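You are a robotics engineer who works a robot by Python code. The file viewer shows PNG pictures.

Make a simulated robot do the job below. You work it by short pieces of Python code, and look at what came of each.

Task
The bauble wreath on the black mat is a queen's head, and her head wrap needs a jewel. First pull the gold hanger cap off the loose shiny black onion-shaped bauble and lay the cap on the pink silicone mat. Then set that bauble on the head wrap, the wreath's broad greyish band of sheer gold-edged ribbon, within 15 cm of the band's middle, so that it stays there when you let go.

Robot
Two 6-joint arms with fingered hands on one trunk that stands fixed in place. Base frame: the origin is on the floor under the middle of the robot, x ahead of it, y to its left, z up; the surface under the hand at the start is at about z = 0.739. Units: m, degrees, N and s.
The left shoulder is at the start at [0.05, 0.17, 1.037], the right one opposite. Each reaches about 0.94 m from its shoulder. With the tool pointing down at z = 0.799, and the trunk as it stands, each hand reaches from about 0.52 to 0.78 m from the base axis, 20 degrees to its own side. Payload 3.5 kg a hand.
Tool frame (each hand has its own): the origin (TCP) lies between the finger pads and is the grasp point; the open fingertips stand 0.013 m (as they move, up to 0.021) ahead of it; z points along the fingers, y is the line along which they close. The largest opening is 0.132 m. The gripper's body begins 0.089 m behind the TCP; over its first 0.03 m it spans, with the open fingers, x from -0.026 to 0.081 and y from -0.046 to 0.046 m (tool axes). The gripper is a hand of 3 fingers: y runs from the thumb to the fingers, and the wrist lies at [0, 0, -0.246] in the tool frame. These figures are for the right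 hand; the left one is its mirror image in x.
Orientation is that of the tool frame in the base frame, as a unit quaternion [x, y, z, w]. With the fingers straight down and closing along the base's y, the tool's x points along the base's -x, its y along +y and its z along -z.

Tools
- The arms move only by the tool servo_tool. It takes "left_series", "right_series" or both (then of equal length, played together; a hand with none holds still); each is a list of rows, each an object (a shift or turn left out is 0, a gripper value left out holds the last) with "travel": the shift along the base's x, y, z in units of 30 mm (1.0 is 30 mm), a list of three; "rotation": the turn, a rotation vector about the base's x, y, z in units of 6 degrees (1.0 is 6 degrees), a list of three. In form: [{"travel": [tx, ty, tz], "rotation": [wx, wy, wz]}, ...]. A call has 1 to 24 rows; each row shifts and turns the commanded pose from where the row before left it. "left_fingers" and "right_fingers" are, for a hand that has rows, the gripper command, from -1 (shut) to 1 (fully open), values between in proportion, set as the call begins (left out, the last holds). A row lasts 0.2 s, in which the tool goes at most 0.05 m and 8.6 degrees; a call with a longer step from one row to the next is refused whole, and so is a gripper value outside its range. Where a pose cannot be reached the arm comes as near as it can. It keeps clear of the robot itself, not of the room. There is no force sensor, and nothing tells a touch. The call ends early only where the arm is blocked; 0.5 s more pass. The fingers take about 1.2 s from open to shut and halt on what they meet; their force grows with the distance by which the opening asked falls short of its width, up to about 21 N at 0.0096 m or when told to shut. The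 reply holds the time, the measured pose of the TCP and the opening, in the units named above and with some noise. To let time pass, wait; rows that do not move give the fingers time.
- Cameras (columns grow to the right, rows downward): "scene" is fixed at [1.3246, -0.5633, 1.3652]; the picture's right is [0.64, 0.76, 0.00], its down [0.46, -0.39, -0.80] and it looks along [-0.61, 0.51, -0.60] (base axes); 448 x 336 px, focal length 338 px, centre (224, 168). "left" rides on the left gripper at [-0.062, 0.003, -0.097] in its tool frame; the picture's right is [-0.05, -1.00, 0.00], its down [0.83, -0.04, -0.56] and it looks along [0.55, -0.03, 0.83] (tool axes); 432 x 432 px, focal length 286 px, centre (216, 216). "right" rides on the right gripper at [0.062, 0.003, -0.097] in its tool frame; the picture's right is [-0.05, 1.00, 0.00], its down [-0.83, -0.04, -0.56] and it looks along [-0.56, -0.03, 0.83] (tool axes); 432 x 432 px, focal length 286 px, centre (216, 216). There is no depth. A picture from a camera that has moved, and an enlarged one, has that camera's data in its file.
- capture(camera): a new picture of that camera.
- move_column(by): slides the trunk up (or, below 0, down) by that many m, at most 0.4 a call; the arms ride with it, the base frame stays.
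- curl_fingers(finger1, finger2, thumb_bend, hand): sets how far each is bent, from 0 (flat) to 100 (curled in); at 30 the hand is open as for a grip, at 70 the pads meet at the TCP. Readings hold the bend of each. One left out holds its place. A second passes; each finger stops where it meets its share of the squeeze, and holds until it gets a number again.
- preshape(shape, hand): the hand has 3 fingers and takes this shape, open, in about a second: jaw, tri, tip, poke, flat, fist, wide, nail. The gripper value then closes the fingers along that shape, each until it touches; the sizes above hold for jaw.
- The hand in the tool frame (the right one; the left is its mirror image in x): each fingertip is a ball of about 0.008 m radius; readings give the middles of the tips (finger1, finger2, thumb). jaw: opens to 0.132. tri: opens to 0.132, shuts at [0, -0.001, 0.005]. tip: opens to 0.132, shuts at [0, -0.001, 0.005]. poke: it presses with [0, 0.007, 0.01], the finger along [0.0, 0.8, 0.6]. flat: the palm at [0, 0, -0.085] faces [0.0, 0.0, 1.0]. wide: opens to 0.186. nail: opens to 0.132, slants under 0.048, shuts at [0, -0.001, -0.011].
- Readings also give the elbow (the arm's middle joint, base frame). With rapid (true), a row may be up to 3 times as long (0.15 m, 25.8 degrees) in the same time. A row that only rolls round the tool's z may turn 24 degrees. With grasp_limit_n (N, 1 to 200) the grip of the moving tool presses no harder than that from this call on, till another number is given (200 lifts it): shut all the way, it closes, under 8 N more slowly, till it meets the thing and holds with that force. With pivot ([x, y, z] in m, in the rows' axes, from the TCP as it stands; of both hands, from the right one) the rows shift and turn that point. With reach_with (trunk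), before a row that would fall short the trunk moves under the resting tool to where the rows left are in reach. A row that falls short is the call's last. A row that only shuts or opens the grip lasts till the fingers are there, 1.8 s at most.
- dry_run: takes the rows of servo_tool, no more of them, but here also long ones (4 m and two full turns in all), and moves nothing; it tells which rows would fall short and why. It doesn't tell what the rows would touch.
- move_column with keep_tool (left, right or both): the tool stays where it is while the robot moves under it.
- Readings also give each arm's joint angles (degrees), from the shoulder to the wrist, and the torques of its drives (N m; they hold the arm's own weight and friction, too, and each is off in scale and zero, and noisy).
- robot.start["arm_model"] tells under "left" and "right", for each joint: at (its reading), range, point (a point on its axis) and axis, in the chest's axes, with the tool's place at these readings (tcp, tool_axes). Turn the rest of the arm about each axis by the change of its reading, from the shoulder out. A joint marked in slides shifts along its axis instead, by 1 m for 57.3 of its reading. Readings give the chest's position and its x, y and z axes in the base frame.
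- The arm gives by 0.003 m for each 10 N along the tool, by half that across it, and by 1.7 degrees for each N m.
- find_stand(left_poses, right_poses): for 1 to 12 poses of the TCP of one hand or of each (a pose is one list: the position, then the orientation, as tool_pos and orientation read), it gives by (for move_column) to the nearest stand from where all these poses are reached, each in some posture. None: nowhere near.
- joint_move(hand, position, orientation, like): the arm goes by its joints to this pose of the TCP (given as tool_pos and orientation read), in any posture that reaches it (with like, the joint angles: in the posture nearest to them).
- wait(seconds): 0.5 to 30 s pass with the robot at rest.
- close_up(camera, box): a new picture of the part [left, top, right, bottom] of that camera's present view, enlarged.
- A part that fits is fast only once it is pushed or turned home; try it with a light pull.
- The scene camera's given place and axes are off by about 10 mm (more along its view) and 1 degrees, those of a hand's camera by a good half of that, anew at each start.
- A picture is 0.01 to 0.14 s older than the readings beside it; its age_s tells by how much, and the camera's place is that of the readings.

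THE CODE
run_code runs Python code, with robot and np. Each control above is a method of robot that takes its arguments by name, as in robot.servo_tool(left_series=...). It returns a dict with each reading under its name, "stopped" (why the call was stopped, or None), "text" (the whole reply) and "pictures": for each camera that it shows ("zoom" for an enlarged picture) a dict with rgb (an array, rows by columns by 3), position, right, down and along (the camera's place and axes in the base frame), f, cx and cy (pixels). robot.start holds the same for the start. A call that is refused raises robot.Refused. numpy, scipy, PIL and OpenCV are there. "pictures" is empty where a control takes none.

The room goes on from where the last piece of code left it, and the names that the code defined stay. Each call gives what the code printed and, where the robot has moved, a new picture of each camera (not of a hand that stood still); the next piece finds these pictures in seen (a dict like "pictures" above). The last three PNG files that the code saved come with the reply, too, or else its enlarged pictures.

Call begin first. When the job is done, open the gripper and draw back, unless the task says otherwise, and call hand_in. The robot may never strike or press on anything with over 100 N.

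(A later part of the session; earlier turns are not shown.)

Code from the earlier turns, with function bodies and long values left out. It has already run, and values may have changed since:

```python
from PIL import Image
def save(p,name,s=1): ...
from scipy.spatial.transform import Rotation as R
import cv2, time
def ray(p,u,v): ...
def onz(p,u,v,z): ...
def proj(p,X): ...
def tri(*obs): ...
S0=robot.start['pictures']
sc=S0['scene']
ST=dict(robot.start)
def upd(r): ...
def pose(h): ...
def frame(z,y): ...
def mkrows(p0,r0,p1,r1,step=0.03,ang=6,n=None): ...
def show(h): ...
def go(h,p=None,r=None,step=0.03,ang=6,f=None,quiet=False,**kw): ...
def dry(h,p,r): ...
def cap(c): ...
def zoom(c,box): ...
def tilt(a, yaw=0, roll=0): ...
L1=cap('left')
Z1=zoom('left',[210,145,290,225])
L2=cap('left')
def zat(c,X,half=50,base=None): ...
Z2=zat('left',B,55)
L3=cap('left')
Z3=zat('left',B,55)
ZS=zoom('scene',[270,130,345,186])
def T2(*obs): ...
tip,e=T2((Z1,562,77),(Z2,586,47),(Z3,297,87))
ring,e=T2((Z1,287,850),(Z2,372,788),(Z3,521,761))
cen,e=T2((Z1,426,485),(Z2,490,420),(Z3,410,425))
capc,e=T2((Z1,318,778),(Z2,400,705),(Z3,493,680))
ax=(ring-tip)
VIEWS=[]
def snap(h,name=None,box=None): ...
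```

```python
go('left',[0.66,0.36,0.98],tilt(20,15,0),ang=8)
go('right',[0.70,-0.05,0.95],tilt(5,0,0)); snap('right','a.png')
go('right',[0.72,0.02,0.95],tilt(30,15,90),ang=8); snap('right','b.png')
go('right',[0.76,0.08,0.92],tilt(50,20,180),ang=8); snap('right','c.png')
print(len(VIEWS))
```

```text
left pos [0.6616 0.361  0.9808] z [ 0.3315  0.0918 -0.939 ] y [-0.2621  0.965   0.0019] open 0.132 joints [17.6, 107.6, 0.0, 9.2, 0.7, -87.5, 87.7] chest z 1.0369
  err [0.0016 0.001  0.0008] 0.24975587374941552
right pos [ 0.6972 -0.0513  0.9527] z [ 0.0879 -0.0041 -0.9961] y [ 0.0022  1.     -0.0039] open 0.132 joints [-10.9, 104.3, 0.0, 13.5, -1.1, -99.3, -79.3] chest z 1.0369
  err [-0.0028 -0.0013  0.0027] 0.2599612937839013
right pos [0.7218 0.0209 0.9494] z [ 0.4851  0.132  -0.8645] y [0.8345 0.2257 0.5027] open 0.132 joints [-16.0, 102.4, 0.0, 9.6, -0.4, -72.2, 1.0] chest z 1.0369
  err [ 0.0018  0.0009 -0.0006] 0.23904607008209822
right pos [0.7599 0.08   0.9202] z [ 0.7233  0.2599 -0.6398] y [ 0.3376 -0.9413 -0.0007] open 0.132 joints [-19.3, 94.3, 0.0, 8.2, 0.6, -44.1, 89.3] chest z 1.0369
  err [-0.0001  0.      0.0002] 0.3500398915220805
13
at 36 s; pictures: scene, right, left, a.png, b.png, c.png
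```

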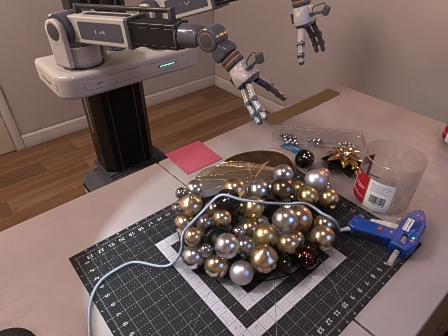

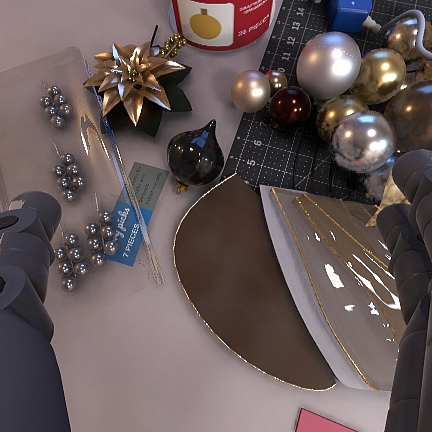

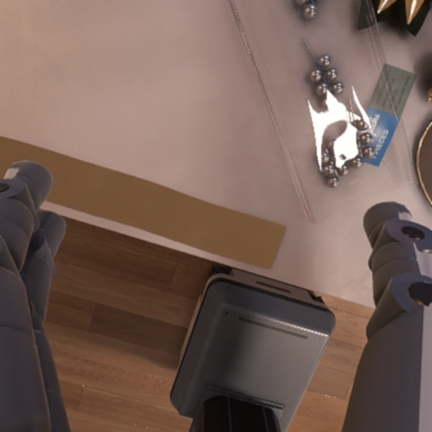

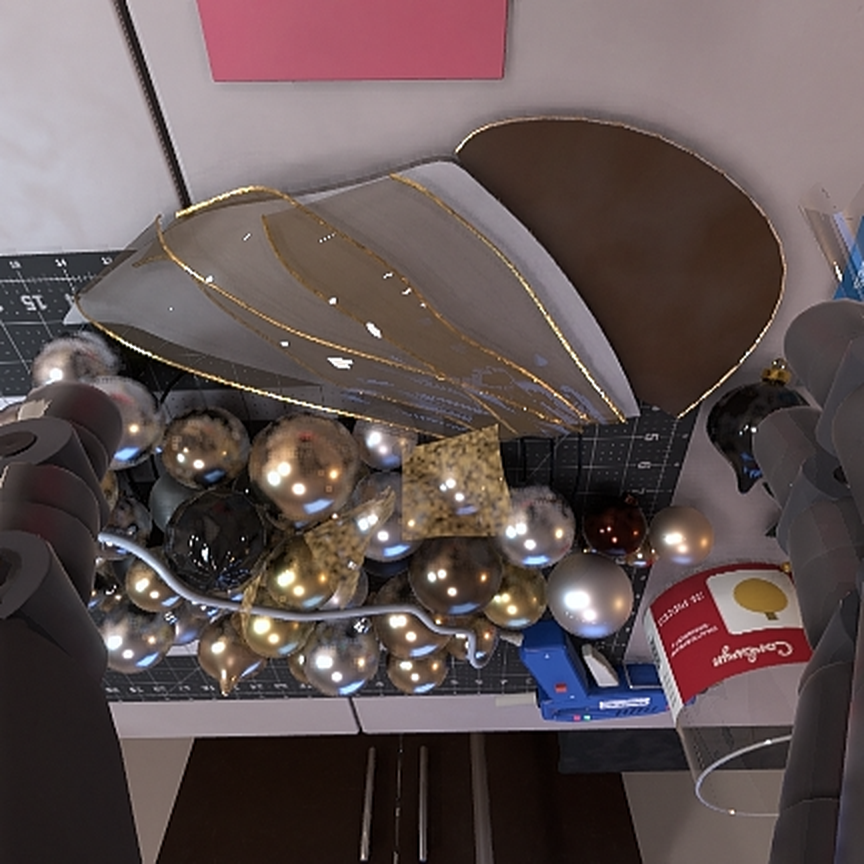

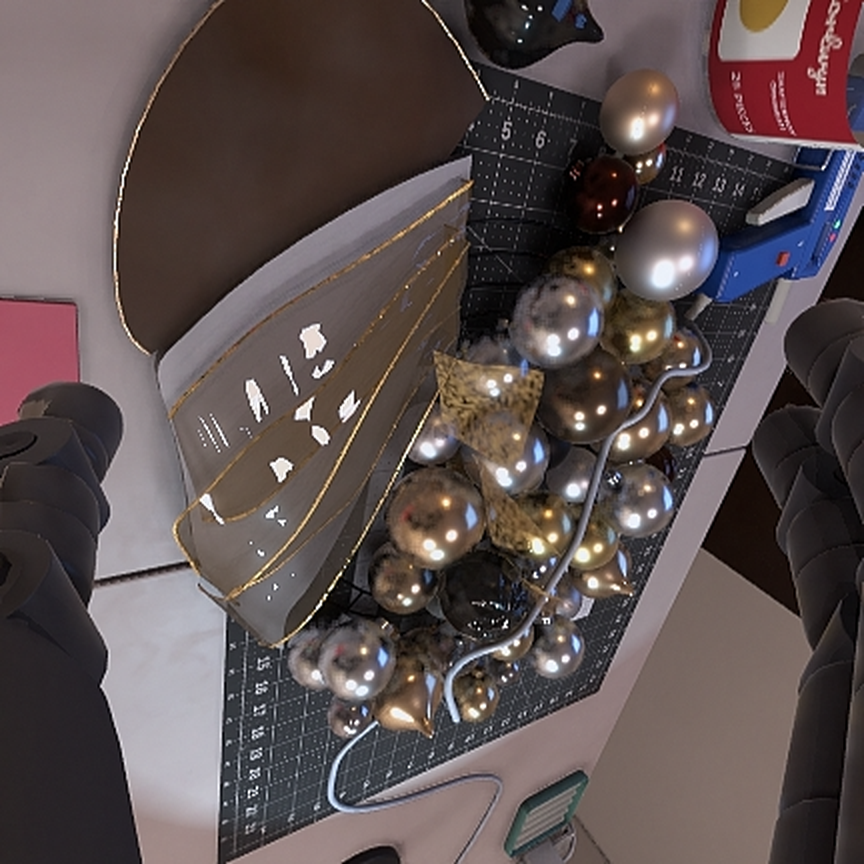

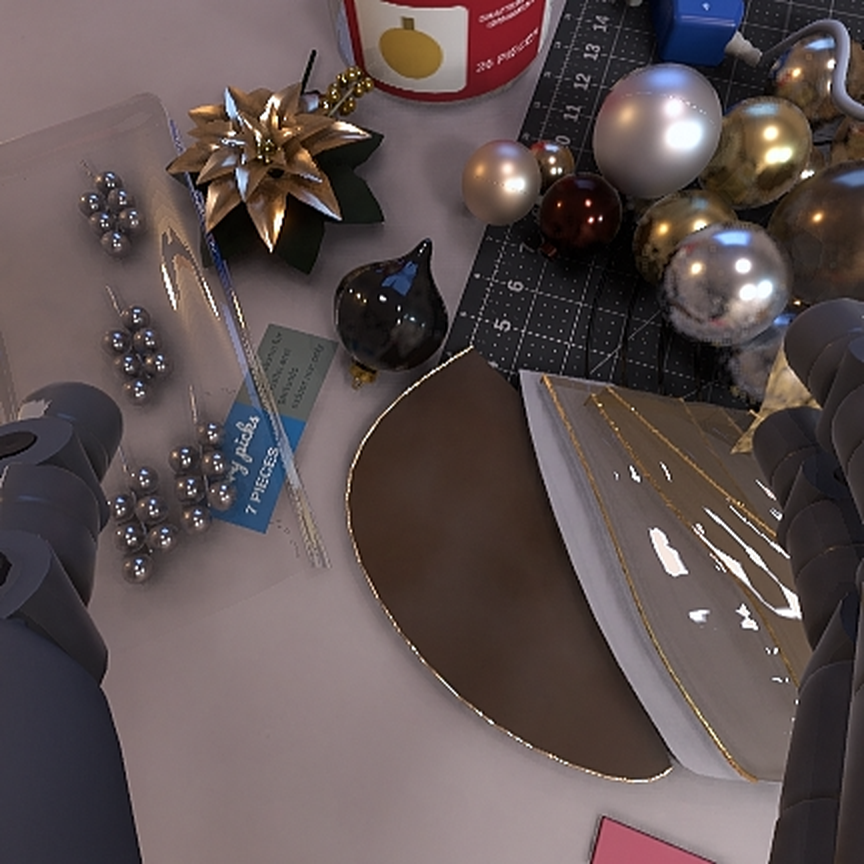

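```python
from scipy.optimize import least_squares
def tag(p,c): p=dict(p);p['cam']=c;return p
V={i:v for i,v in enumerate(VIEWS)}
V['r0']=tag(S0['right'],'right');V['Z1']=tag(Z1,'left');V['Z2']=tag(Z2,'left');V['Z3']=tag(Z3,'left');V['s']=tag(sc,'scene');V['ZS']=tag(ZS,'scene')
OBS={
'A':{'Z1':(106,620),'Z2':(202,591),'Z3':(262,731),3:(333,557),4:(135,607),7:(324,150),8:(358,243),9:(378,405),12:(337,343)},
'B':{0:(369,403),3:(280,612),7:(272,54),8:(321,308),9:(433,435),12:(270,323)},
'C':{0:(436,597),3:(495,699),4:(246,783),7:(118,283),8:(528,369),9:(479,250),12:(265,533),'ZS':(117,194)},
'D':{0:(616,393),3:(449,408),4:(292,485),5:(187,449),7:(449,325),8:(444,24),9:(198,343),10:(639,415),11:(471,156),12:(519,371)},
'E':{4:(617,683),5:(470,773),7:(257,647),10:(503,78),11:(76,303),12:(603,817),'r0':(796,276),'s':(445,317)},
'F':{7:(368,762),10:(214,80),'r0':(592,276),'s':(376,348)},
'G':{'Z1':(785,487),'Z2':(814,462),3:(406,437),4:(241,502),7:(431,271),8:(401,81),9:(246,372),10:(680,416),11:(487,98),12:(471,347),'ZS':(308,493)},
'H':{0:(275,795),8:(590,590),9:(780,148)},
'I':{0:(584,351),3:(396,404),4:(246,463),5:(157,424),7:(466,268),8:(382,30),9:(217,382),10:(652,437),11:(506,131),12:(502,325),'ZS':(338,565)},
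'J':{0:(584,310),3:(363,379),4:(224,424),5:(152,385),7:(501,243),9:(203,414),10:(645,465),11:(540,140),12:(515,286),'Z3':(440,125)},
'tip':{'Z1':(561,80),'Z2':(586,49),'Z3':(297,89),3:(319,413),4:(133,478),7:(489,173),8:(270,96),9:(261,476),10:(743,492),11:(603,38),12:(428,239),'ZS':(518,358)},
'ring':{'Z1':(287,850),'Z2':(372,788),'Z3':(521,761)},
'cen':{'Z1':(426,485),'Z2':(490,420),'Z3':(410,425),'ZS':(415,348)},
'cap':{'Z1':(318,778),'Z2':(400,705),'Z3':(493,680)},
'M':{10:(64,323),'r0':(416.7,433.5)},
'P3':{'s':(330.5,308),'r0':(626,28)},
}
def corr(p,d):
    M=np.c_[p['right'],p['down'],p['along']]
    M=R.from_matrix(M).as_matrix()
    M2=M@R.from_rotvec(d[3:]).as_matrix()
    q=dict(p);q['position']=np.array(p['position'])+M@d[:3];q['right'],q['down'],q['along']=M2.T
    return q
names=list(OBS); vids=list(V)
X0=np.array([tri(*[(V[k],u/2,v/2) for k,(u,v) in OBS[n].items()])[0] for n in names])
cams=['left','right','scene']
def unpack(x):
    return {c:x[6*i:6*i+6] for i,c in enumerate(cams)},x[18:18+3*len(names)].reshape(-1,3),x[18+3*len(names):].reshape(-1,6)
def res(x,det=False):
    C,X,E=unpack(x);out=[];Q={k:corr(V[k],C[V[k]['cam']]+E[i]) for i,k in enumerate(vids)}
    for j,n in enumerate(names):
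        for k,(u,v) in OBS[n].items():
            e=proj(Q[k],X[j])-np.array([u,v])/2
            s=0.7 if V[k]['f']<400 else 2.0
            if n in('cen','cap'): s*=3
            if det and np.linalg.norm(e/s)>2: print(n,k,e)
            out+=list(e/s)
    for c in cams:
        s=1 if c=='scene' else 0.6
        out+=list(C[c][:3]/(0.01*s))+list(C[c][3:]/np.radians(1*s))
    for i,k in enumerate(vids):
        s=0.01 if V[k]['cam']=='scene' else 1
        out+=list(E[i][:3]/(0.0005*s))+list(E[i][3:]/np.radians(0.12*s))
    return np.array(out)
x0=np.r_[np.zeros(18),X0.ravel(),np.zeros(6*len(vids))]
sol=least_squares(res,x0,x_scale=0.001,loss='soft_l1')
CAL,X,E=unpack(sol.x);res(sol.x,True)
print(sol.cost,len(sol.fun))
cov=np.linalg.inv(sol.jac.T@sol.jac);sd=np.sqrt(np.diag(cov))
for i,c in enumerate(cams): print(c,CAL[c][:3],np.degrees(CAL[c][3:]),sd[6*i:6*i+3],np.degrees(sd[6*i+3:6*i+6]))
PT=dict(zip(names,X))
for n in names: print(n,PT[n])
```

```text
A 3 [ 2.2492 -1.5832]
A 4 [ 3.4913 -1.7858]
tip 4 [-1.9028  0.6939]
39.81979283328678 344
left [ 0.0014 -0.0025 -0.0044] [ 0.7546 -0.0261  0.0159] [0.0011 0.0012 0.0012] [0.2151 0.2002 0.1484]
right [-0.002  -0.0011  0.0045] [ 0.3008  0.0072 -0.5633] [0.0014 0.0015 0.0013] [0.2581 0.2172 0.1783]
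scene [-0.0053  0.003   0.0053] [-0.6013 -0.079  -0.0521] [0.0087 0.0079 0.0051] [0.4405 0.4758 0.378 ]
A [0.8399 0.1716 0.7394]
B [0.8406 0.2126 0.7382]
C [0.7315 0.1693 0.7375]
D [0.8499 0.0711 0.7513]
E [ 0.6652 -0.02    0.7407]
F [ 0.6601 -0.1501  0.7401]
G [0.8571 0.099  0.7454]
H [0.6236 0.2516 0.7365]
I [0.8771 0.0872 0.7406]
J [0.9031 0.0873 0.74  ]
tip [0.8867 0.1314 0.786 ]
ring [0.8157 0.1512 0.744 ]
cen [0.8513 0.1406 0.7651]
cap [0.8234 0.1489 0.7499]
M [ 0.7747 -0.2695  0.7438]
P3 [ 0.5301 -0.1466  0.7404]
at 36 s; pictures: none, as the robot has not moved
```

```python
def C_(p,c=None):
    return corr(p,CAL[c or p['cam']])
go('right',[0.68,-0.15,0.95],tilt(40,20,90),ang=8)
go('right',[0.64,-0.30,0.92],tilt(50,50,0),ang=8)
dry('right',[0.65,-0.30,0.83],tilt(55,55,0))
```

```text
right pos [ 0.6784 -0.151   0.9508] z [ 0.6046  0.2141 -0.7673] y [0.7208 0.263  0.6413] open 0.132 joints [4.0, 102.1, 0.0, 4.1, 16.3, -65.4, -25.8] chest z 1.0369
  err [-0.0016 -0.001   0.0008] 0.3412486862540643
right pos [ 0.6402 -0.298   0.918 ] z [ 0.4872  0.5875 -0.6461] y [-0.7671  0.6415  0.0048] open 0.132 joints [30.2, 94.4, 0.0, 7.1, 49.1, -85.5, -170.2] chest z 1.0369
  err [ 0.0002  0.002  -0.002 ] 0.38483154695251953
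right hand would fall short: row 3, 4, 5, 6, 7, 8 (row 3: joint 6 at its end (1 is at the shoulder); short by 0.013 m and 2.0 degrees; another posture of the arm reaches the last pose; with reach_with the robot looks for a place from which the rows are in reach)
right fingertips at the last pose, as now bent (base frame): [[0.588, -0.261, 0.817], [0.595, -0.25, 0.837], [0.713, -0.342, 0.829]]
at 43 s; pictures: scene, right
```

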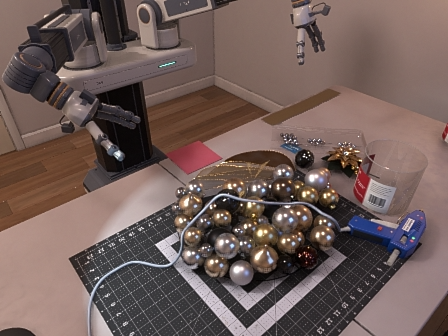

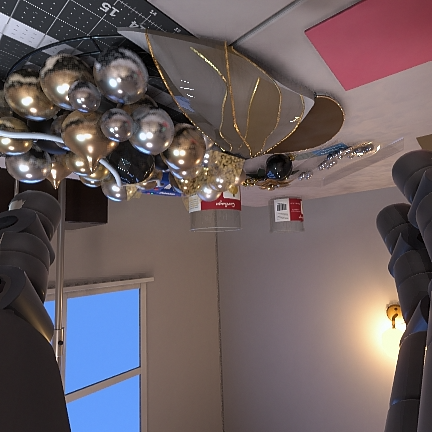

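```python
def saverot(p,name,s=2):
    im=Image.fromarray(np.asarray(p['rgb']).astype(np.uint8)).rotate(180)
    im.resize((int(im.width*s),int(im.height*s)),Image.LANCZOS).save(name)
snap('right')
W1=tag(zoom('right',[110,0,350,240]),'right'); saverot(W1,'a.png')
go('right',[0.64,-0.30,0.84],tilt(45,45,15))
p=snap('right')
c=proj(C_(p),[0.77,-0.08,0.76]);print(c)
```

```text
right pos [ 0.6412 -0.3004  0.8414] z [ 0.5023  0.4972 -0.7075] y [-0.551   0.8146  0.1812] open 0.132 joints [28.4, 87.6, 0.0, 6.3, 44.0, -76.5, -154.7] chest z 1.0369
  err [ 0.0012 -0.0004  0.0014] 0.22071931450550694
[297.4766 175.6881]
at 45 s; pictures: scene, right, a.png
```

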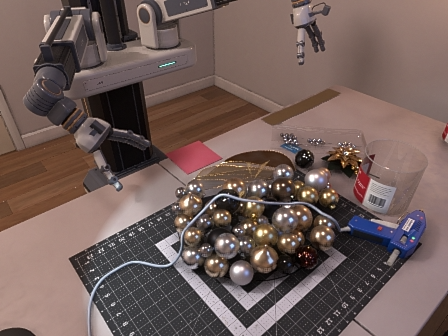

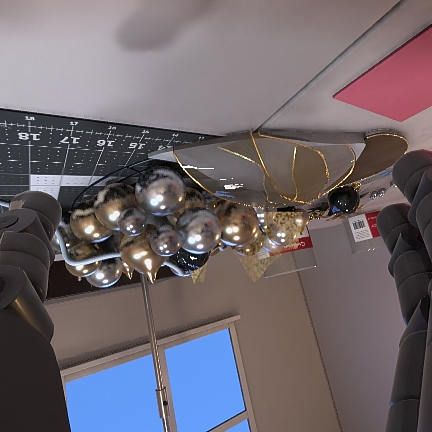

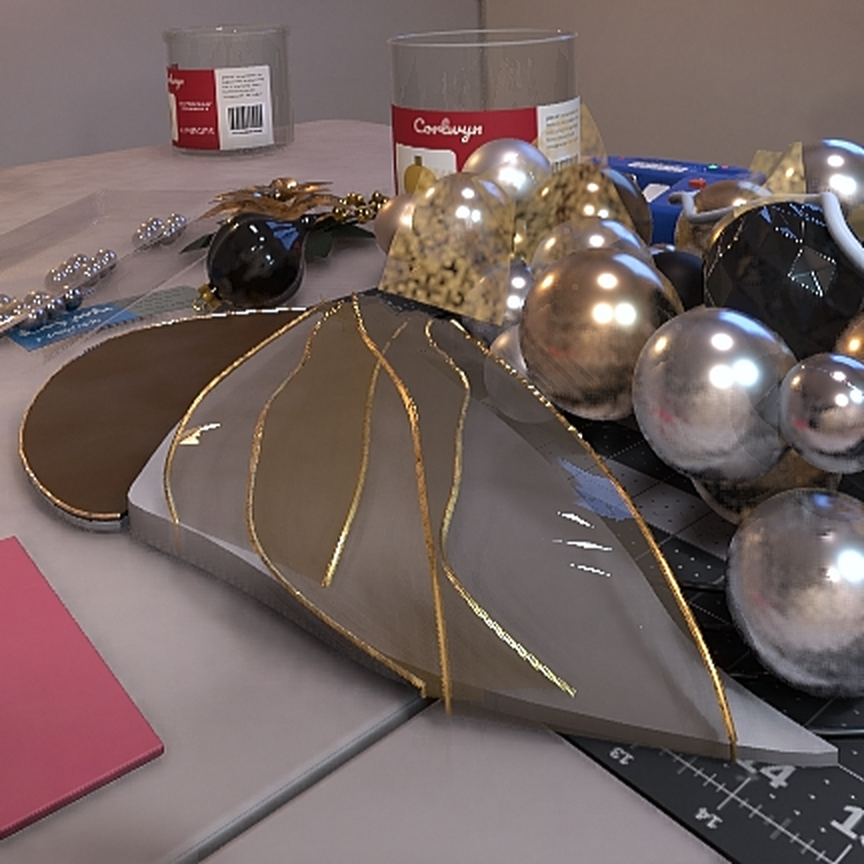

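```python
W2=tag(zoom('right',[140,60,400,320]),'right'); saverot(W2,'a.png')
W3=tag(zoom('right',[240,110,380,250]),'right'); saverot(W3,'b.png')
def gold(p):
    im=np.asarray(p['rgb']).astype(np.float32)
    g=(im[...,0]+im[...,1])/2-im[...,2]
    k=cv2.getStructuringElement(cv2.MORPH_ELLIPSE,(7,7))
    g=cv2.GaussianBlur(g,(0,0),0.7)
    th=cv2.morphologyEx(g,cv2.MORPH_TOPHAT,k)
    return np.clip(th/25,0,1)
use=[C_(VIEWS[i]) for i in (3,4,5,7,10,11,13)]+[C_(W1),C_(V['r0'])]
xs=np.arange(0.66,0.88,0.001);ys=np.arange(-0.29,0.12,0.001);zs=np.arange(0.738,0.80,0.001)
GX,GY=np.meshgrid(xs,ys,indexing='ij')
def samp(p,img,P):
    d=P-p['position'];z=d@p['along']
    u=p['cx']+p['f']*(d@p['right'])/z-0.5;v=p['cy']+p['f']*(d@p['down'])/z-0.5
    return cv2.remap(img,u.astype(np.float32),v.astype(np.float32),cv2.INTER_LINEAR)
gs=[gold(p) for p in use]
vol=np.array([np.mean([samp(p,g,np.stack([GX,GY,np.full_like(GX,z)],-1)) for p,g in zip(use,gs)],0) for z in zs])
best=vol.max(0);zb=zs[vol.argmax(0)]
try:
    import matplotlib;matplotlib.use('Agg');import matplotlib.pyplot as plt;print('mpl')
except Exception as e: print(e)
col=cv2.applyColorMap(((zb-0.738)/0.05*255).clip(0,255).astype(np.uint8),cv2.COLORMAP_JET)[...,::-1]
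img=(col*(best>0.45)[...,None]).astype(np.uint8)[::-1,::-1]
img=cv2.resize(img,None,fx=3,fy=3,interpolation=cv2.INTER_NEAREST)
for x in np.arange(0.68,0.88,0.02):
    cv2.putText(img,'%.2f'%x,(0,int((xs[-1]-x)*3000)),0,0.4,(255,255,255))
for y in np.arange(-0.28,0.12,0.04):
    cv2.putText(img,'%.2f'%y,(int((ys[-1]-y)*3000)-15,650),0,0.4,(255,255,255))
Image.fromarray(img).save('c.png')
for y in np.arange(-0.24,0.08,0.03):
    j=np.argmin(abs(ys-y));b=best[:,j]
    print('%.2f'%y,[(round(xs[i],3),round(zb[i,j],3),round(float(b[i]),2)) for i in range(2,len(xs)-2) if b[i]>0.42 and b[i]==b[i-2:i+3].max()])
```

```text
No module named 'matplotlib'
-0.24 [(np.float64(0.761), np.float64(0.765), 0.61)]
-0.21 [(np.float64(0.776), np.float64(0.776), 0.64), (np.float64(0.78), np.float64(0.77), 0.6)]
-0.18 [(np.float64(0.716), np.float64(0.747), 0.45), (np.float64(0.725), np.float64(0.776), 0.46), (np.float64(0.731), np.float64(0.769), 0.64), (np.float64(0.78), np.float64(0.792), 0.73), (np.float64(0.788), np.float64(0.783), 0.9), (np.float64(0.801), np.float64(0.766), 0.67), (np.float64(0.811), np.float64(0.748), 0.48), (np.float64(0.817), np.float64(0.74), 0.51)]
-0.15 [(np.float64(0.706), np.float64(0.757), 0.53), (np.float64(0.744), np.float64(0.788), 0.71), (np.float64(0.755), np.float64(0.766), 0.46), (np.float64(0.79), np.float64(0.796), 0.53), (np.float64(0.799), np.float64(0.786), 0.76), (np.float64(0.803), np.float64(0.781), 0.69), (np.float64(0.829), np.float64(0.75), 0.43)]
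-0.12 [(np.float64(0.704), np.float64(0.772), 0.57), (np.float64(0.764), np.float64(0.789), 0.82), (np.float64(0.783), np.float64(0.753), 0.43), (np.float64(0.809), np.float64(0.788), 0.65), (np.float64(0.814), np.float64(0.782), 0.52), (np.float64(0.851), np.float64(0.798), 0.53)]
-0.09 [(np.float64(0.724), np.float64(0.779), 0.5), (np.float64(0.77), np.float64(0.8), 0.63), (np.float64(0.779), np.float64(0.785), 0.68), (np.float64(0.789), np.float64(0.764), 0.57), (np.float64(0.797), np.float64(0.795), 0.5), (np.float64(0.813), np.float64(0.772), 0.42), (np.float64(0.826), np.float64(0.78), 0.6)]
-0.06 [(np.float64(0.705), np.float64(0.761), 0.62), (np.float64(0.79), np.float64(0.786), 0.7), (np.float64(0.807), np.float64(0.754), 0.46), (np.float64(0.835), np.float64(0.782), 0.6), (np.float64(0.838), np.float64(0.778), 0.6)]
-0.03 [(np.float64(0.728), np.float64(0.767), 0.64), (np.float64(0.811), np.float64(0.773), 0.56), (np.float64(0.82), np.float64(0.759), 0.42)]
0.00 [(np.float64(0.764), np.float64(0.769), 0.54), (np.float64(0.801), np.float64(0.781), 0.46), (np.float64(0.826), np.float64(0.775), 0.48)]
0.03 [(np.float64(0.808), np.float64(0.766), 0.66)]
0.06 []
at 45 s; pictures: a.png, b.png, c.png
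```

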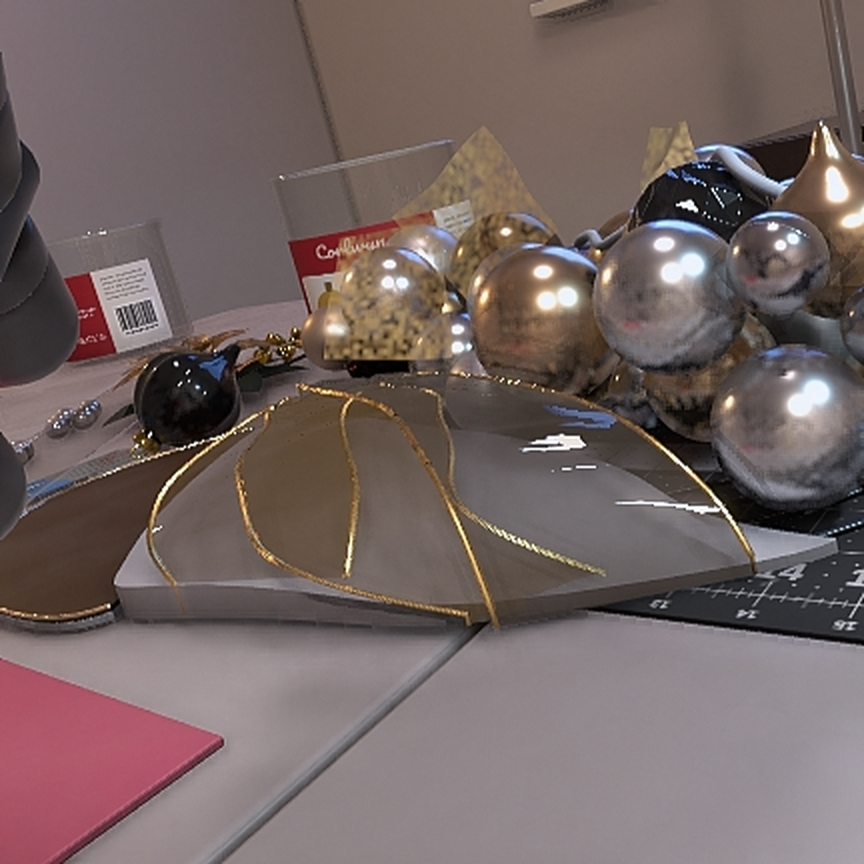

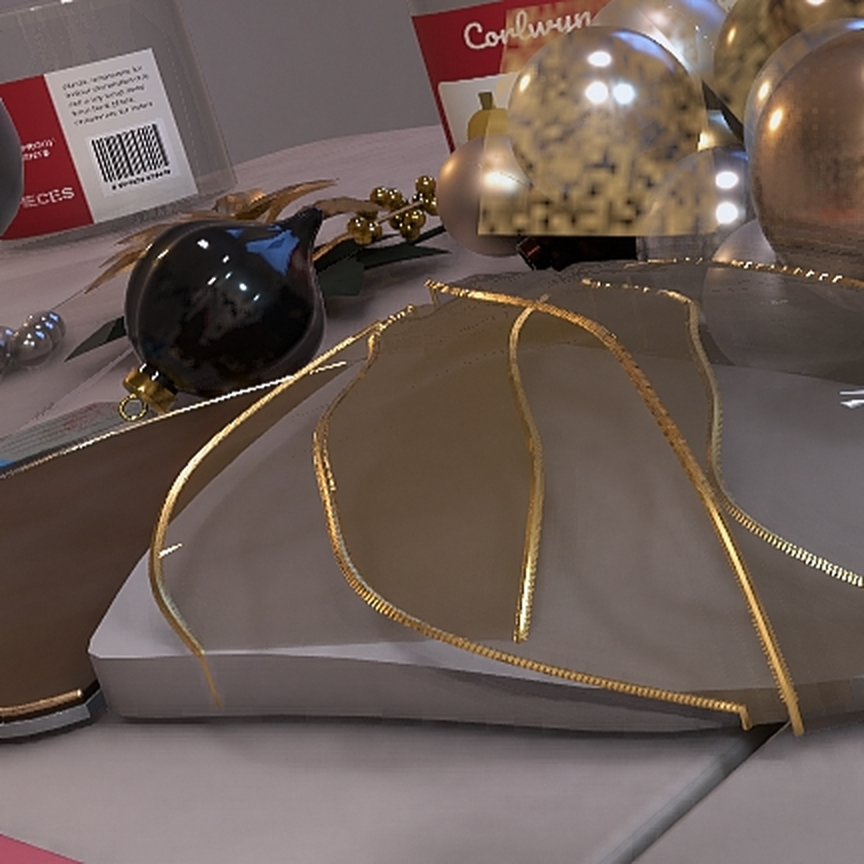

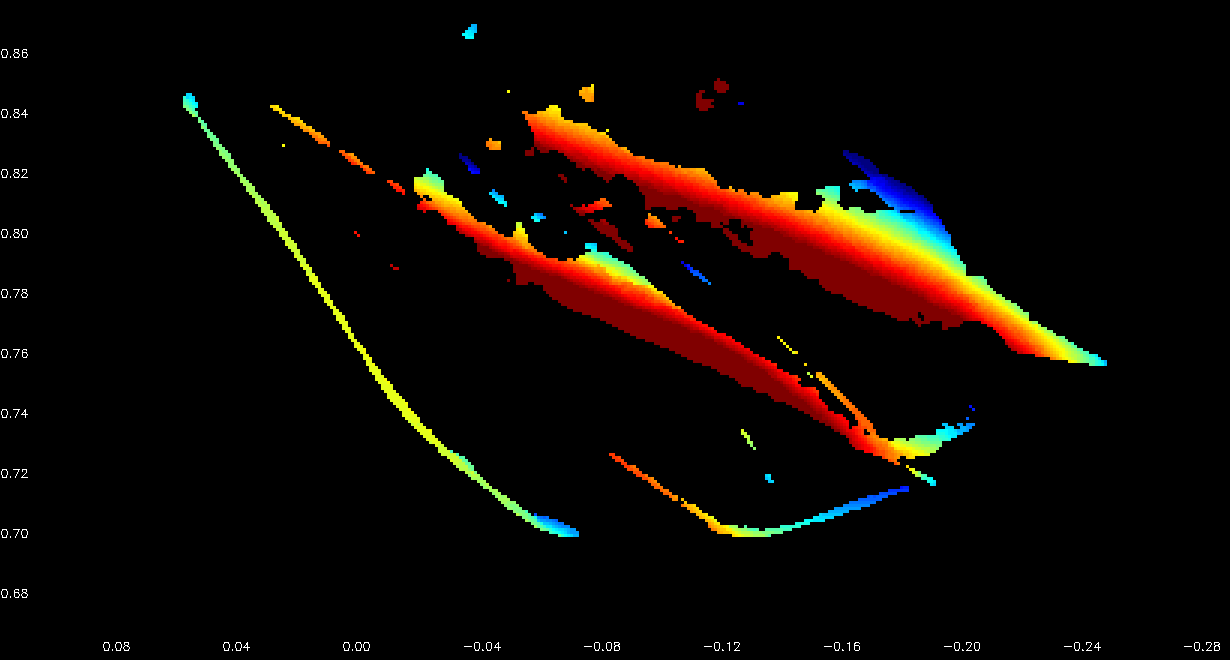

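```python
go('right',[0.64,-0.30,0.93],tilt(45,40,30))
go('right',[0.64,-0.20,0.97],tilt(50,25,180),ang=8) if False else None
def grip(h,f,**kw):
    r=upd(robot.servo_tool(**{h+'_series':[{'travel':[0,0,0],'rotation':[0,0,0]}],h+'_fingers':f},**kw))
    print(h,f,'open',ST[h+'_opening'],'bend',ST[h+'_bend'],'tips',ST[h+'_fingertips']); return r
for f in (0.5,0.25,0,-0.15,-0.5): grip('left',f)
grip('left',-0.1)
save(cap('left'),'a.png',2)
p,_=pose('left'); save(zat('scene',p+[0,0,0.03],45),'b.png',2)
```

```text
right pos [ 0.6401 -0.3002  0.9286] z [ 0.5448  0.4506 -0.7072] y [-0.286   0.8926  0.3485] open 0.132 joints [28.0, 97.5, 0.0, 5.6, 41.6, -79.8, -129.1] chest z 1.0369
  err [ 0.0001 -0.0002 -0.0014] 0.33987638506601886
left 0.5 open 0.0966 bend [42.0, 42.0, 41.0] tips [[-0.0121, 0.0537, 0.0054], [0.0129, 0.0541, 0.0052], [-0.0005, -0.0558, 0.0047]]
left 0.25 open 0.0824 bend [45.0, 45.0, 45.0] tips [[-0.0119, 0.0492, 0.0049], [0.0124, 0.0485, 0.0052], [0.0006, -0.0501, 0.0041]]
left 0 open 0.0656 bend [50.0, 50.0, 50.0] tips [[-0.0114, 0.0406, 0.0047], [0.0123, 0.0404, 0.0049], [0.0003, -0.0422, 0.0041]]
left -0.15 open 0.0555 bend [53.0, 53.0, 53.0] tips [[-0.012, 0.0354, 0.0062], [0.0117, 0.036, 0.0063], [-0.0005, -0.037, 0.0031]]
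left -0.5 open 0.0302 bend [63.0, 63.0, 61.0] tips [[-0.0125, 0.0202, 0.0043], [0.0118, 0.0201, 0.0041], [-0.0006, -0.0203, 0.0023]]
left -0.1 open 0.0586 bend [53.0, 53.0, 52.0] tips [[-0.0119, 0.0375, 0.005], [0.0116, 0.0366, 0.0047], [-0.0006, -0.0391, 0.0044]]
at 53 s; pictures: scene, right, left, a.png, b.png
```

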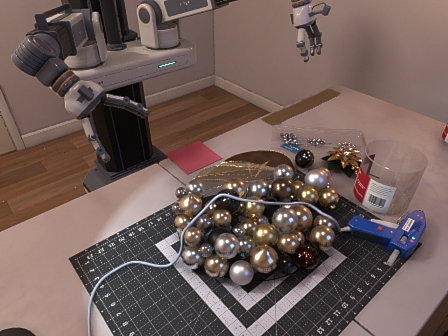

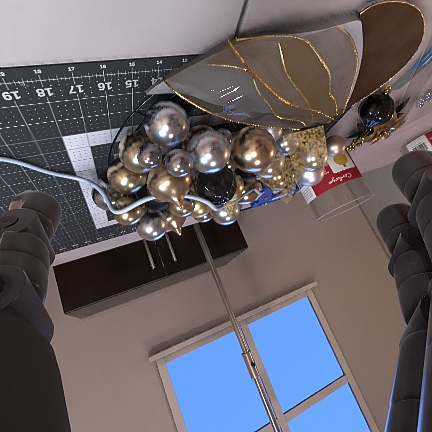

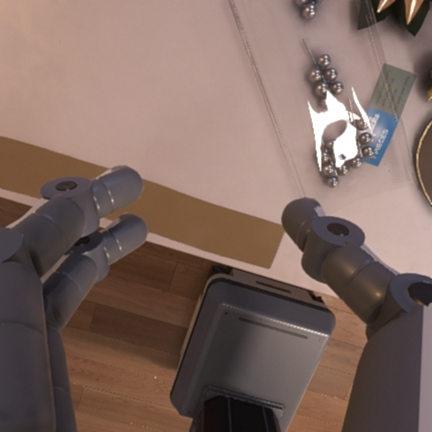

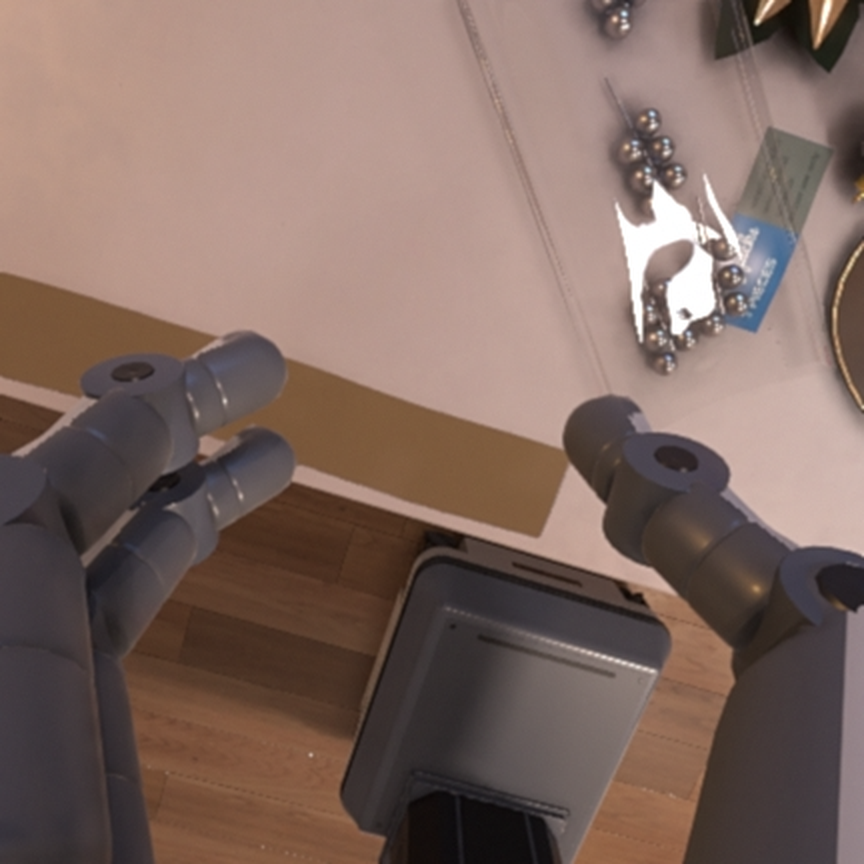

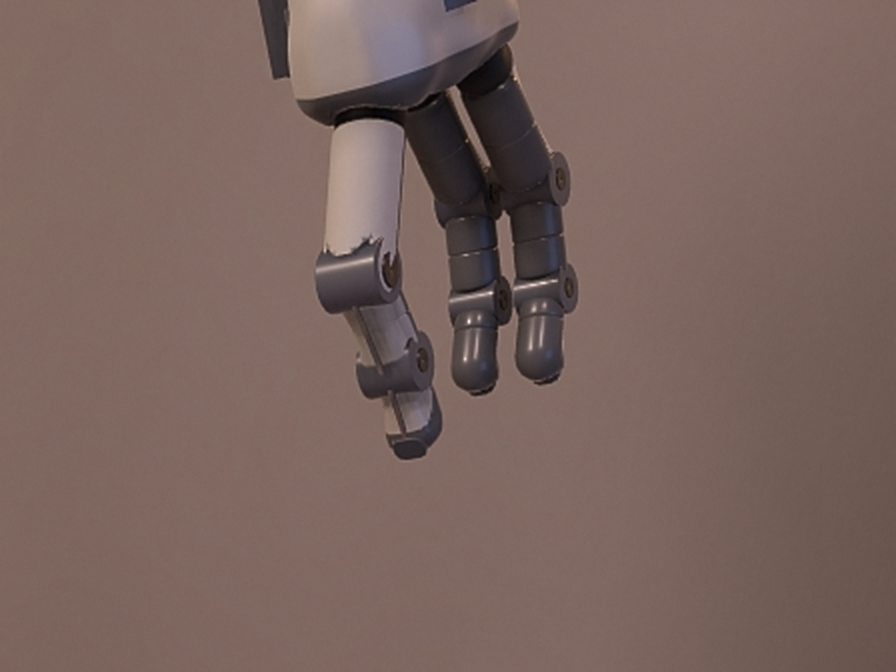

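```python
go('right',[0.64,-0.25,0.97],tilt(45,20,100),ang=8)
go('right',[0.66,-0.20,0.97],tilt(50,15,180),ang=8)
for sh,nm in (('tri','a.png'),('tip','b.png'),('jaw','c.png')):
    upd(robot.preshape(shape=sh,hand='right')); print(sh)
    for f in (-0.5,-0.8,-1): 
        grip('right',f)
        if f==-0.8: save(zoom('right',[108,100,324,316]),nm,1.5)
```

```text
right pos [ 0.6402 -0.2498  0.9698] z [ 0.6677  0.2461 -0.7026] y [0.7108 0.0699 0.6999] open 0.132 joints [18.3, 103.5, 0.0, 2.2, 28.6, -67.8, -30.4] chest z 1.0369
  err [ 0.0002  0.0002 -0.0002] 0.4583935252152808
right pos [ 0.6593 -0.2006  0.9702] z [ 0.7407  0.1943 -0.6431] y [ 0.2538 -0.9673  0.0001] open 0.132 joints [10.4, 102.0, 0.0, 1.3, 23.0, -57.0, 60.2] chest z 1.0369
  err [-0.0007 -0.0006  0.0002] 0.29929173908473655
tri
right -0.5 open 0.0319 bend [60.0, 60.0, 60.0] tips [[0.0122, 0.0233, 0.0059], [-0.0111, 0.0234, 0.0045], [-0.0001, -0.0256, 0.0034]]
right -0.8 open 0.0125 bend [67.0, 67.0, 66.0] tips [[0.0122, 0.0126, 0.0043], [-0.012, 0.0131, 0.0052], [0.0008, -0.0143, 0.0042]]
right -1 open 0.0002 bend [72.0, 72.0, 70.0] tips [[0.0116, 0.0035, 0.0035], [-0.012, 0.0044, 0.0039], [0.0004, -0.0024, 0.0029]]
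tip
right -0.5 open 0.0319 bend [60.0, 60.0, 60.0] tips [[0.012, 0.024, 0.0044], [-0.012, 0.0235, 0.0058], [0.0005, -0.0257, 0.0034]]
right -0.8 open 0.0137 bend [66.0, 66.0, 66.0] tips [[0.0119, 0.015, 0.005], [-0.0121, 0.015, 0.0054], [-0.0002, -0.0157, 0.0042]]
right -1 open 0.0 bend [72.0, 72.0, 70.0] tips [[0.0125, 0.003, 0.0038], [-0.0118, 0.0031, 0.0039], [-0.0003, -0.0018, 0.003]]
jaw
right -0.5 open 0.0336 bend [61.0, 61.0, 59.0] tips [[0.0117, 0.0222, 0.0044], [-0.012, 0.0226, 0.0054], [0.0006, -0.0241, 0.0034]]
right -0.8 open 0.0147 bend [66.0, 66.0, 66.0] tips [[0.0121, 0.0148, 0.0051], [-0.0127, 0.0135, 0.0049], [-0.0001, -0.0159, 0.0044]]
right -1 open 0.0 bend [73.0, 73.0, 71.0] tips [[0.0119, 0.003, 0.0042], [-0.0118, 0.002, 0.0036], [0.0008, -0.0022, 0.0019]]
at 75 s; pictures: scene, right, a.png, b.png, c.png
```

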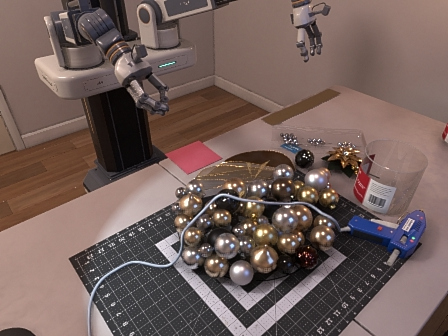

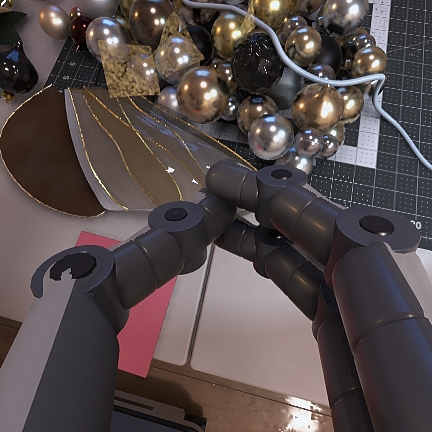

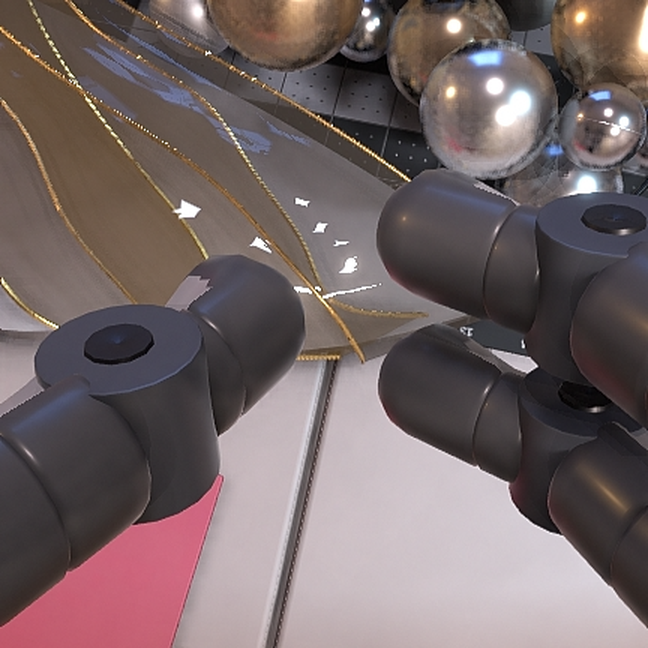

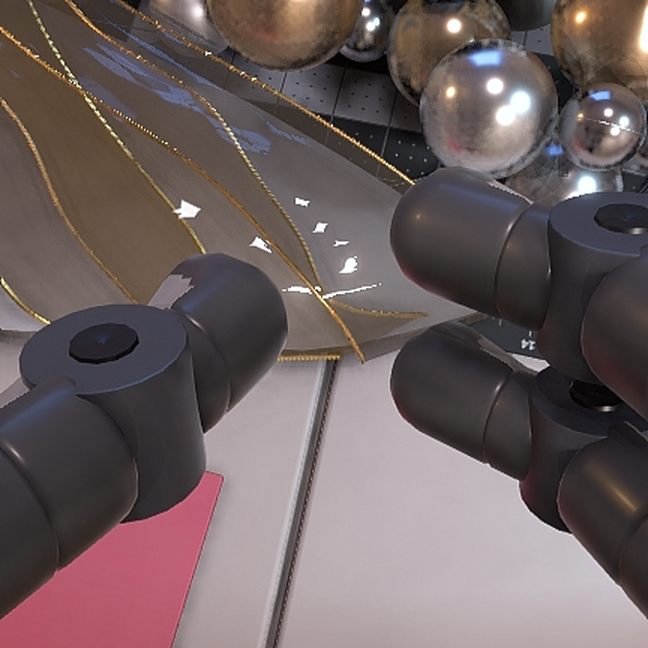

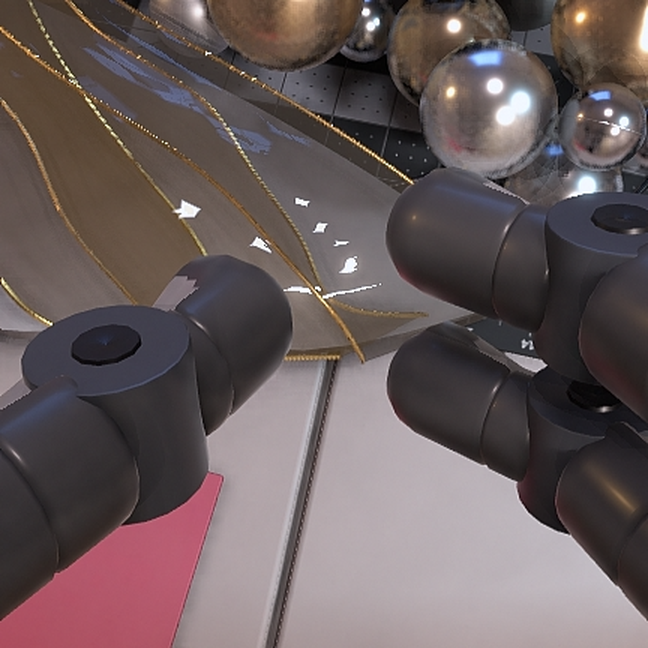

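```python
def TC(*obs): return tri(*[(C_(p),u/2,v/2) for p,u,v in obs])
for a,b in (((362,338),(272,251)),((417,290),(343,219)),((395,346),(309,273)),((445,273),(384,221))):
    print(TC((V[0],*a),(V[12],*b)))
axis=PT['ring']-PT['tip'];axis/=np.linalg.norm(axis);print(axis)
Bc=PT['tip']+axis*0.0415; print(Bc)
Rg=tilt(30,-15.5);print(Rg.as_matrix())
zg=Rg.as_matrix()[:,2]
grip('right',0)
go('right',[0.62,-0.22,0.97],tilt(40,15,180))
go('left',Bc-0.15*zg,Rg,f=0.25)
go('left',Bc-0.065*zg,Rg,step=0.015)
p=snap('left')
def mark(p,pts,name,s=2):
    im=cv2.resize(np.asarray(p['rgb']).astype(np.uint8),None,fx=s,fy=s,interpolation=cv2.INTER_CUBIC).copy()
    for X in pts:
        u,v=proj(p,X)*s; cv2.drawMarker(im,(int(round(u)),int(round(v))),(0,255,0),cv2.MARKER_CROSS,10,1)
    Image.fromarray(im).save(name)
def tips(h):
    p,r=pose(h); return [p+r.apply(t) for t in ST[h+'_fingertips']]
mark(C_(p),[Bc,PT['tip'],PT['ring']]+tips('left'),'a.png')
dry('left',Bc-0.003*zg,Rg)
```

```text
(array([0.8719, 0.2157, 0.7632]), [0.00013013752256089303, 0.00013013752256101446])
(array([0.9016, 0.1865, 0.7627]), [0.0007793427730831146, 0.0007793427730829525])
(array([0.8722, 0.198 , 0.7493]), [0.00026692489234221963, 0.0002669248923424025])
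(array([0.9192, 0.1709, 0.745 ]), [0.0003377380438305901, 0.0003377380438307742])
[-0.8367  0.2333 -0.4954]
[0.852  0.1411 0.7654]
[[-0.8345  0.2672  0.4818]
 [ 0.2314  0.9636 -0.1336]
 [-0.5     0.     -0.866 ]]
right 0 open 0.0657 bend [50.0, 50.0, 50.0] tips [[0.0119, 0.0416, 0.005], [-0.0122, 0.0415, 0.0045], [-0.0001, -0.042, 0.004]]
right pos [ 0.6197 -0.2195  0.9695] z [ 0.6177  0.1663 -0.7686] y [ 0.258  -0.9662 -0.0017] open 0.0657 joints [12.4, 106.0, 0.0, 1.3, 18.3, -70.4, 62.1] chest z 1.0369
  err [-0.0003  0.0005 -0.0005] 0.2526747024316193
left pos [0.7817 0.1633 0.8955] z [ 0.4799 -0.1299 -0.8676] y [ 0.2607  0.9654 -0.0004] open 0.0797 joints [2.3, 96.7, 0.0, 11.2, 9.3, -68.2, 71.3] chest z 1.0369
  err [0.002  0.0022 0.0002] 0.43385909919960586
left pos [0.8195 0.1493 0.82  ] z [ 0.4813 -0.1331 -0.8664] y [ 0.265   0.9642 -0.0009] open 0.0797 joints [1.1, 89.8, 0.0, 13.2, 9.5, -61.3, 70.9] chest z 1.0369
  err [-0.0011 -0.0005 -0.0017] 0.14786522197802943
every row is in reach
left fingertips at the last pose, as now bent (base frame): [[0.876, 0.184, 0.77], [0.856, 0.19, 0.758], [0.838, 0.092, 0.765]]
at 81 s; pictures: scene, right, left, a.png
```

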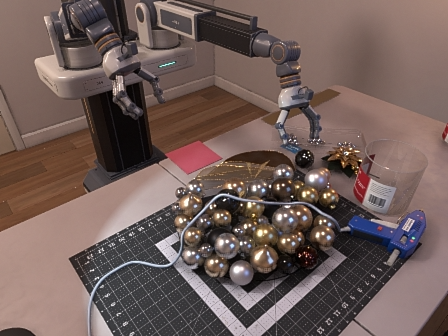

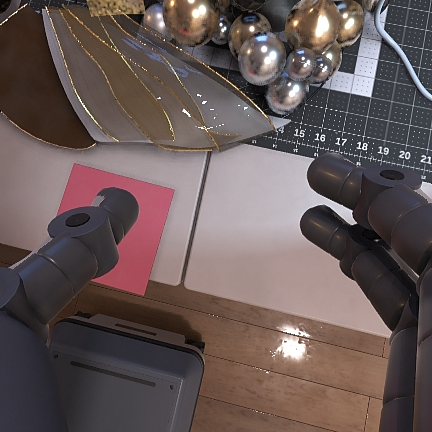

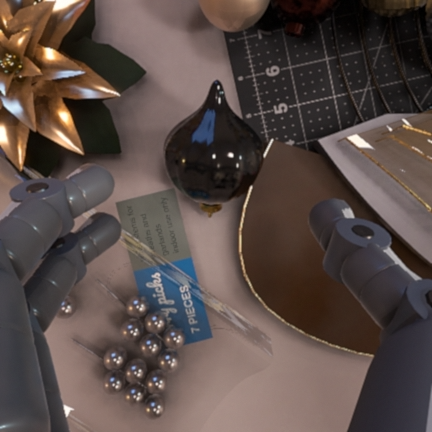

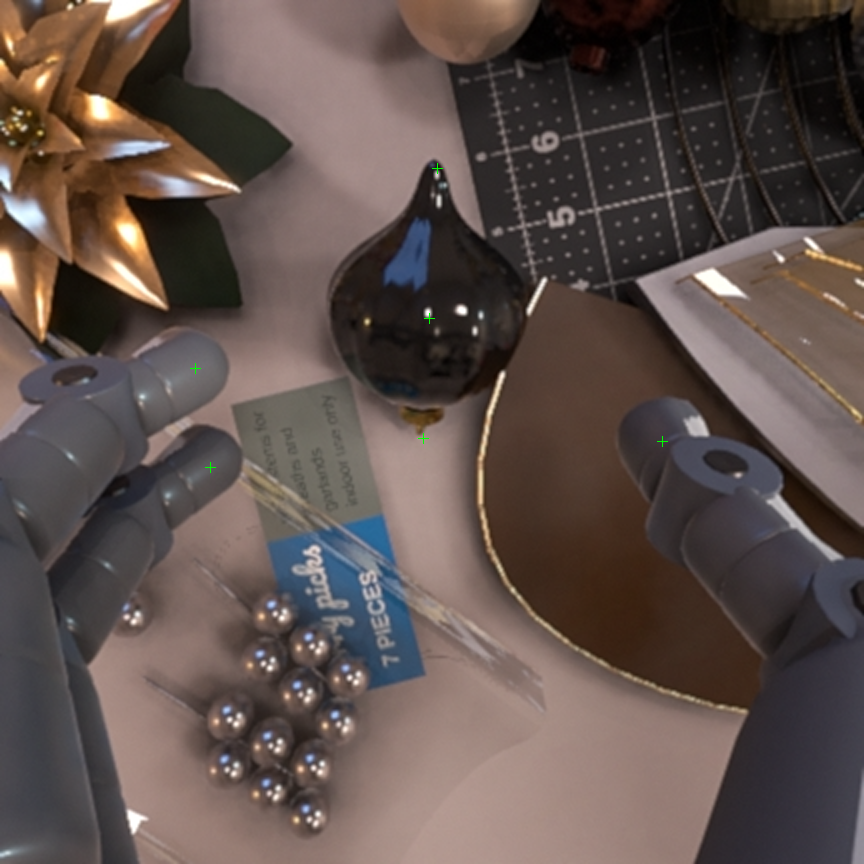

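```python
go('left',Bc-0.02*zg,Rg,step=0.012)
go('left',Bc-0.002*zg,Rg,step=0.006)
p=snap('left'); mark(C_(p),[Bc,PT['tip'],PT['ring']]+tips('left'),'a.png')
save(zat('scene',Bc,40),'b.png',2)
```

```text
left pos [0.8417 0.1418 0.7837] z [ 0.4813 -0.1331 -0.8664] y [ 0.265   0.9642 -0.0009] open 0.0797 joints [0.5, 86.7, 0.0, 14.5, 9.5, -58.1, 71.0] chest z 1.0369
  err [-0.0006 -0.002   0.0009] 0.14786522197802943
left pos [0.8506 0.1429 0.7664] z [ 0.4843 -0.1356 -0.8643] y [0.2725 0.9621 0.0017] open 0.0797 joints [0.6, 85.3, 0.0, 15.1, 9.8, -56.5, 70.2] chest z 1.0369
  err [-0.0004  0.0015 -0.0008] 0.3810956591719002
at 83 s; pictures: scene, left, a.png, b.png
```

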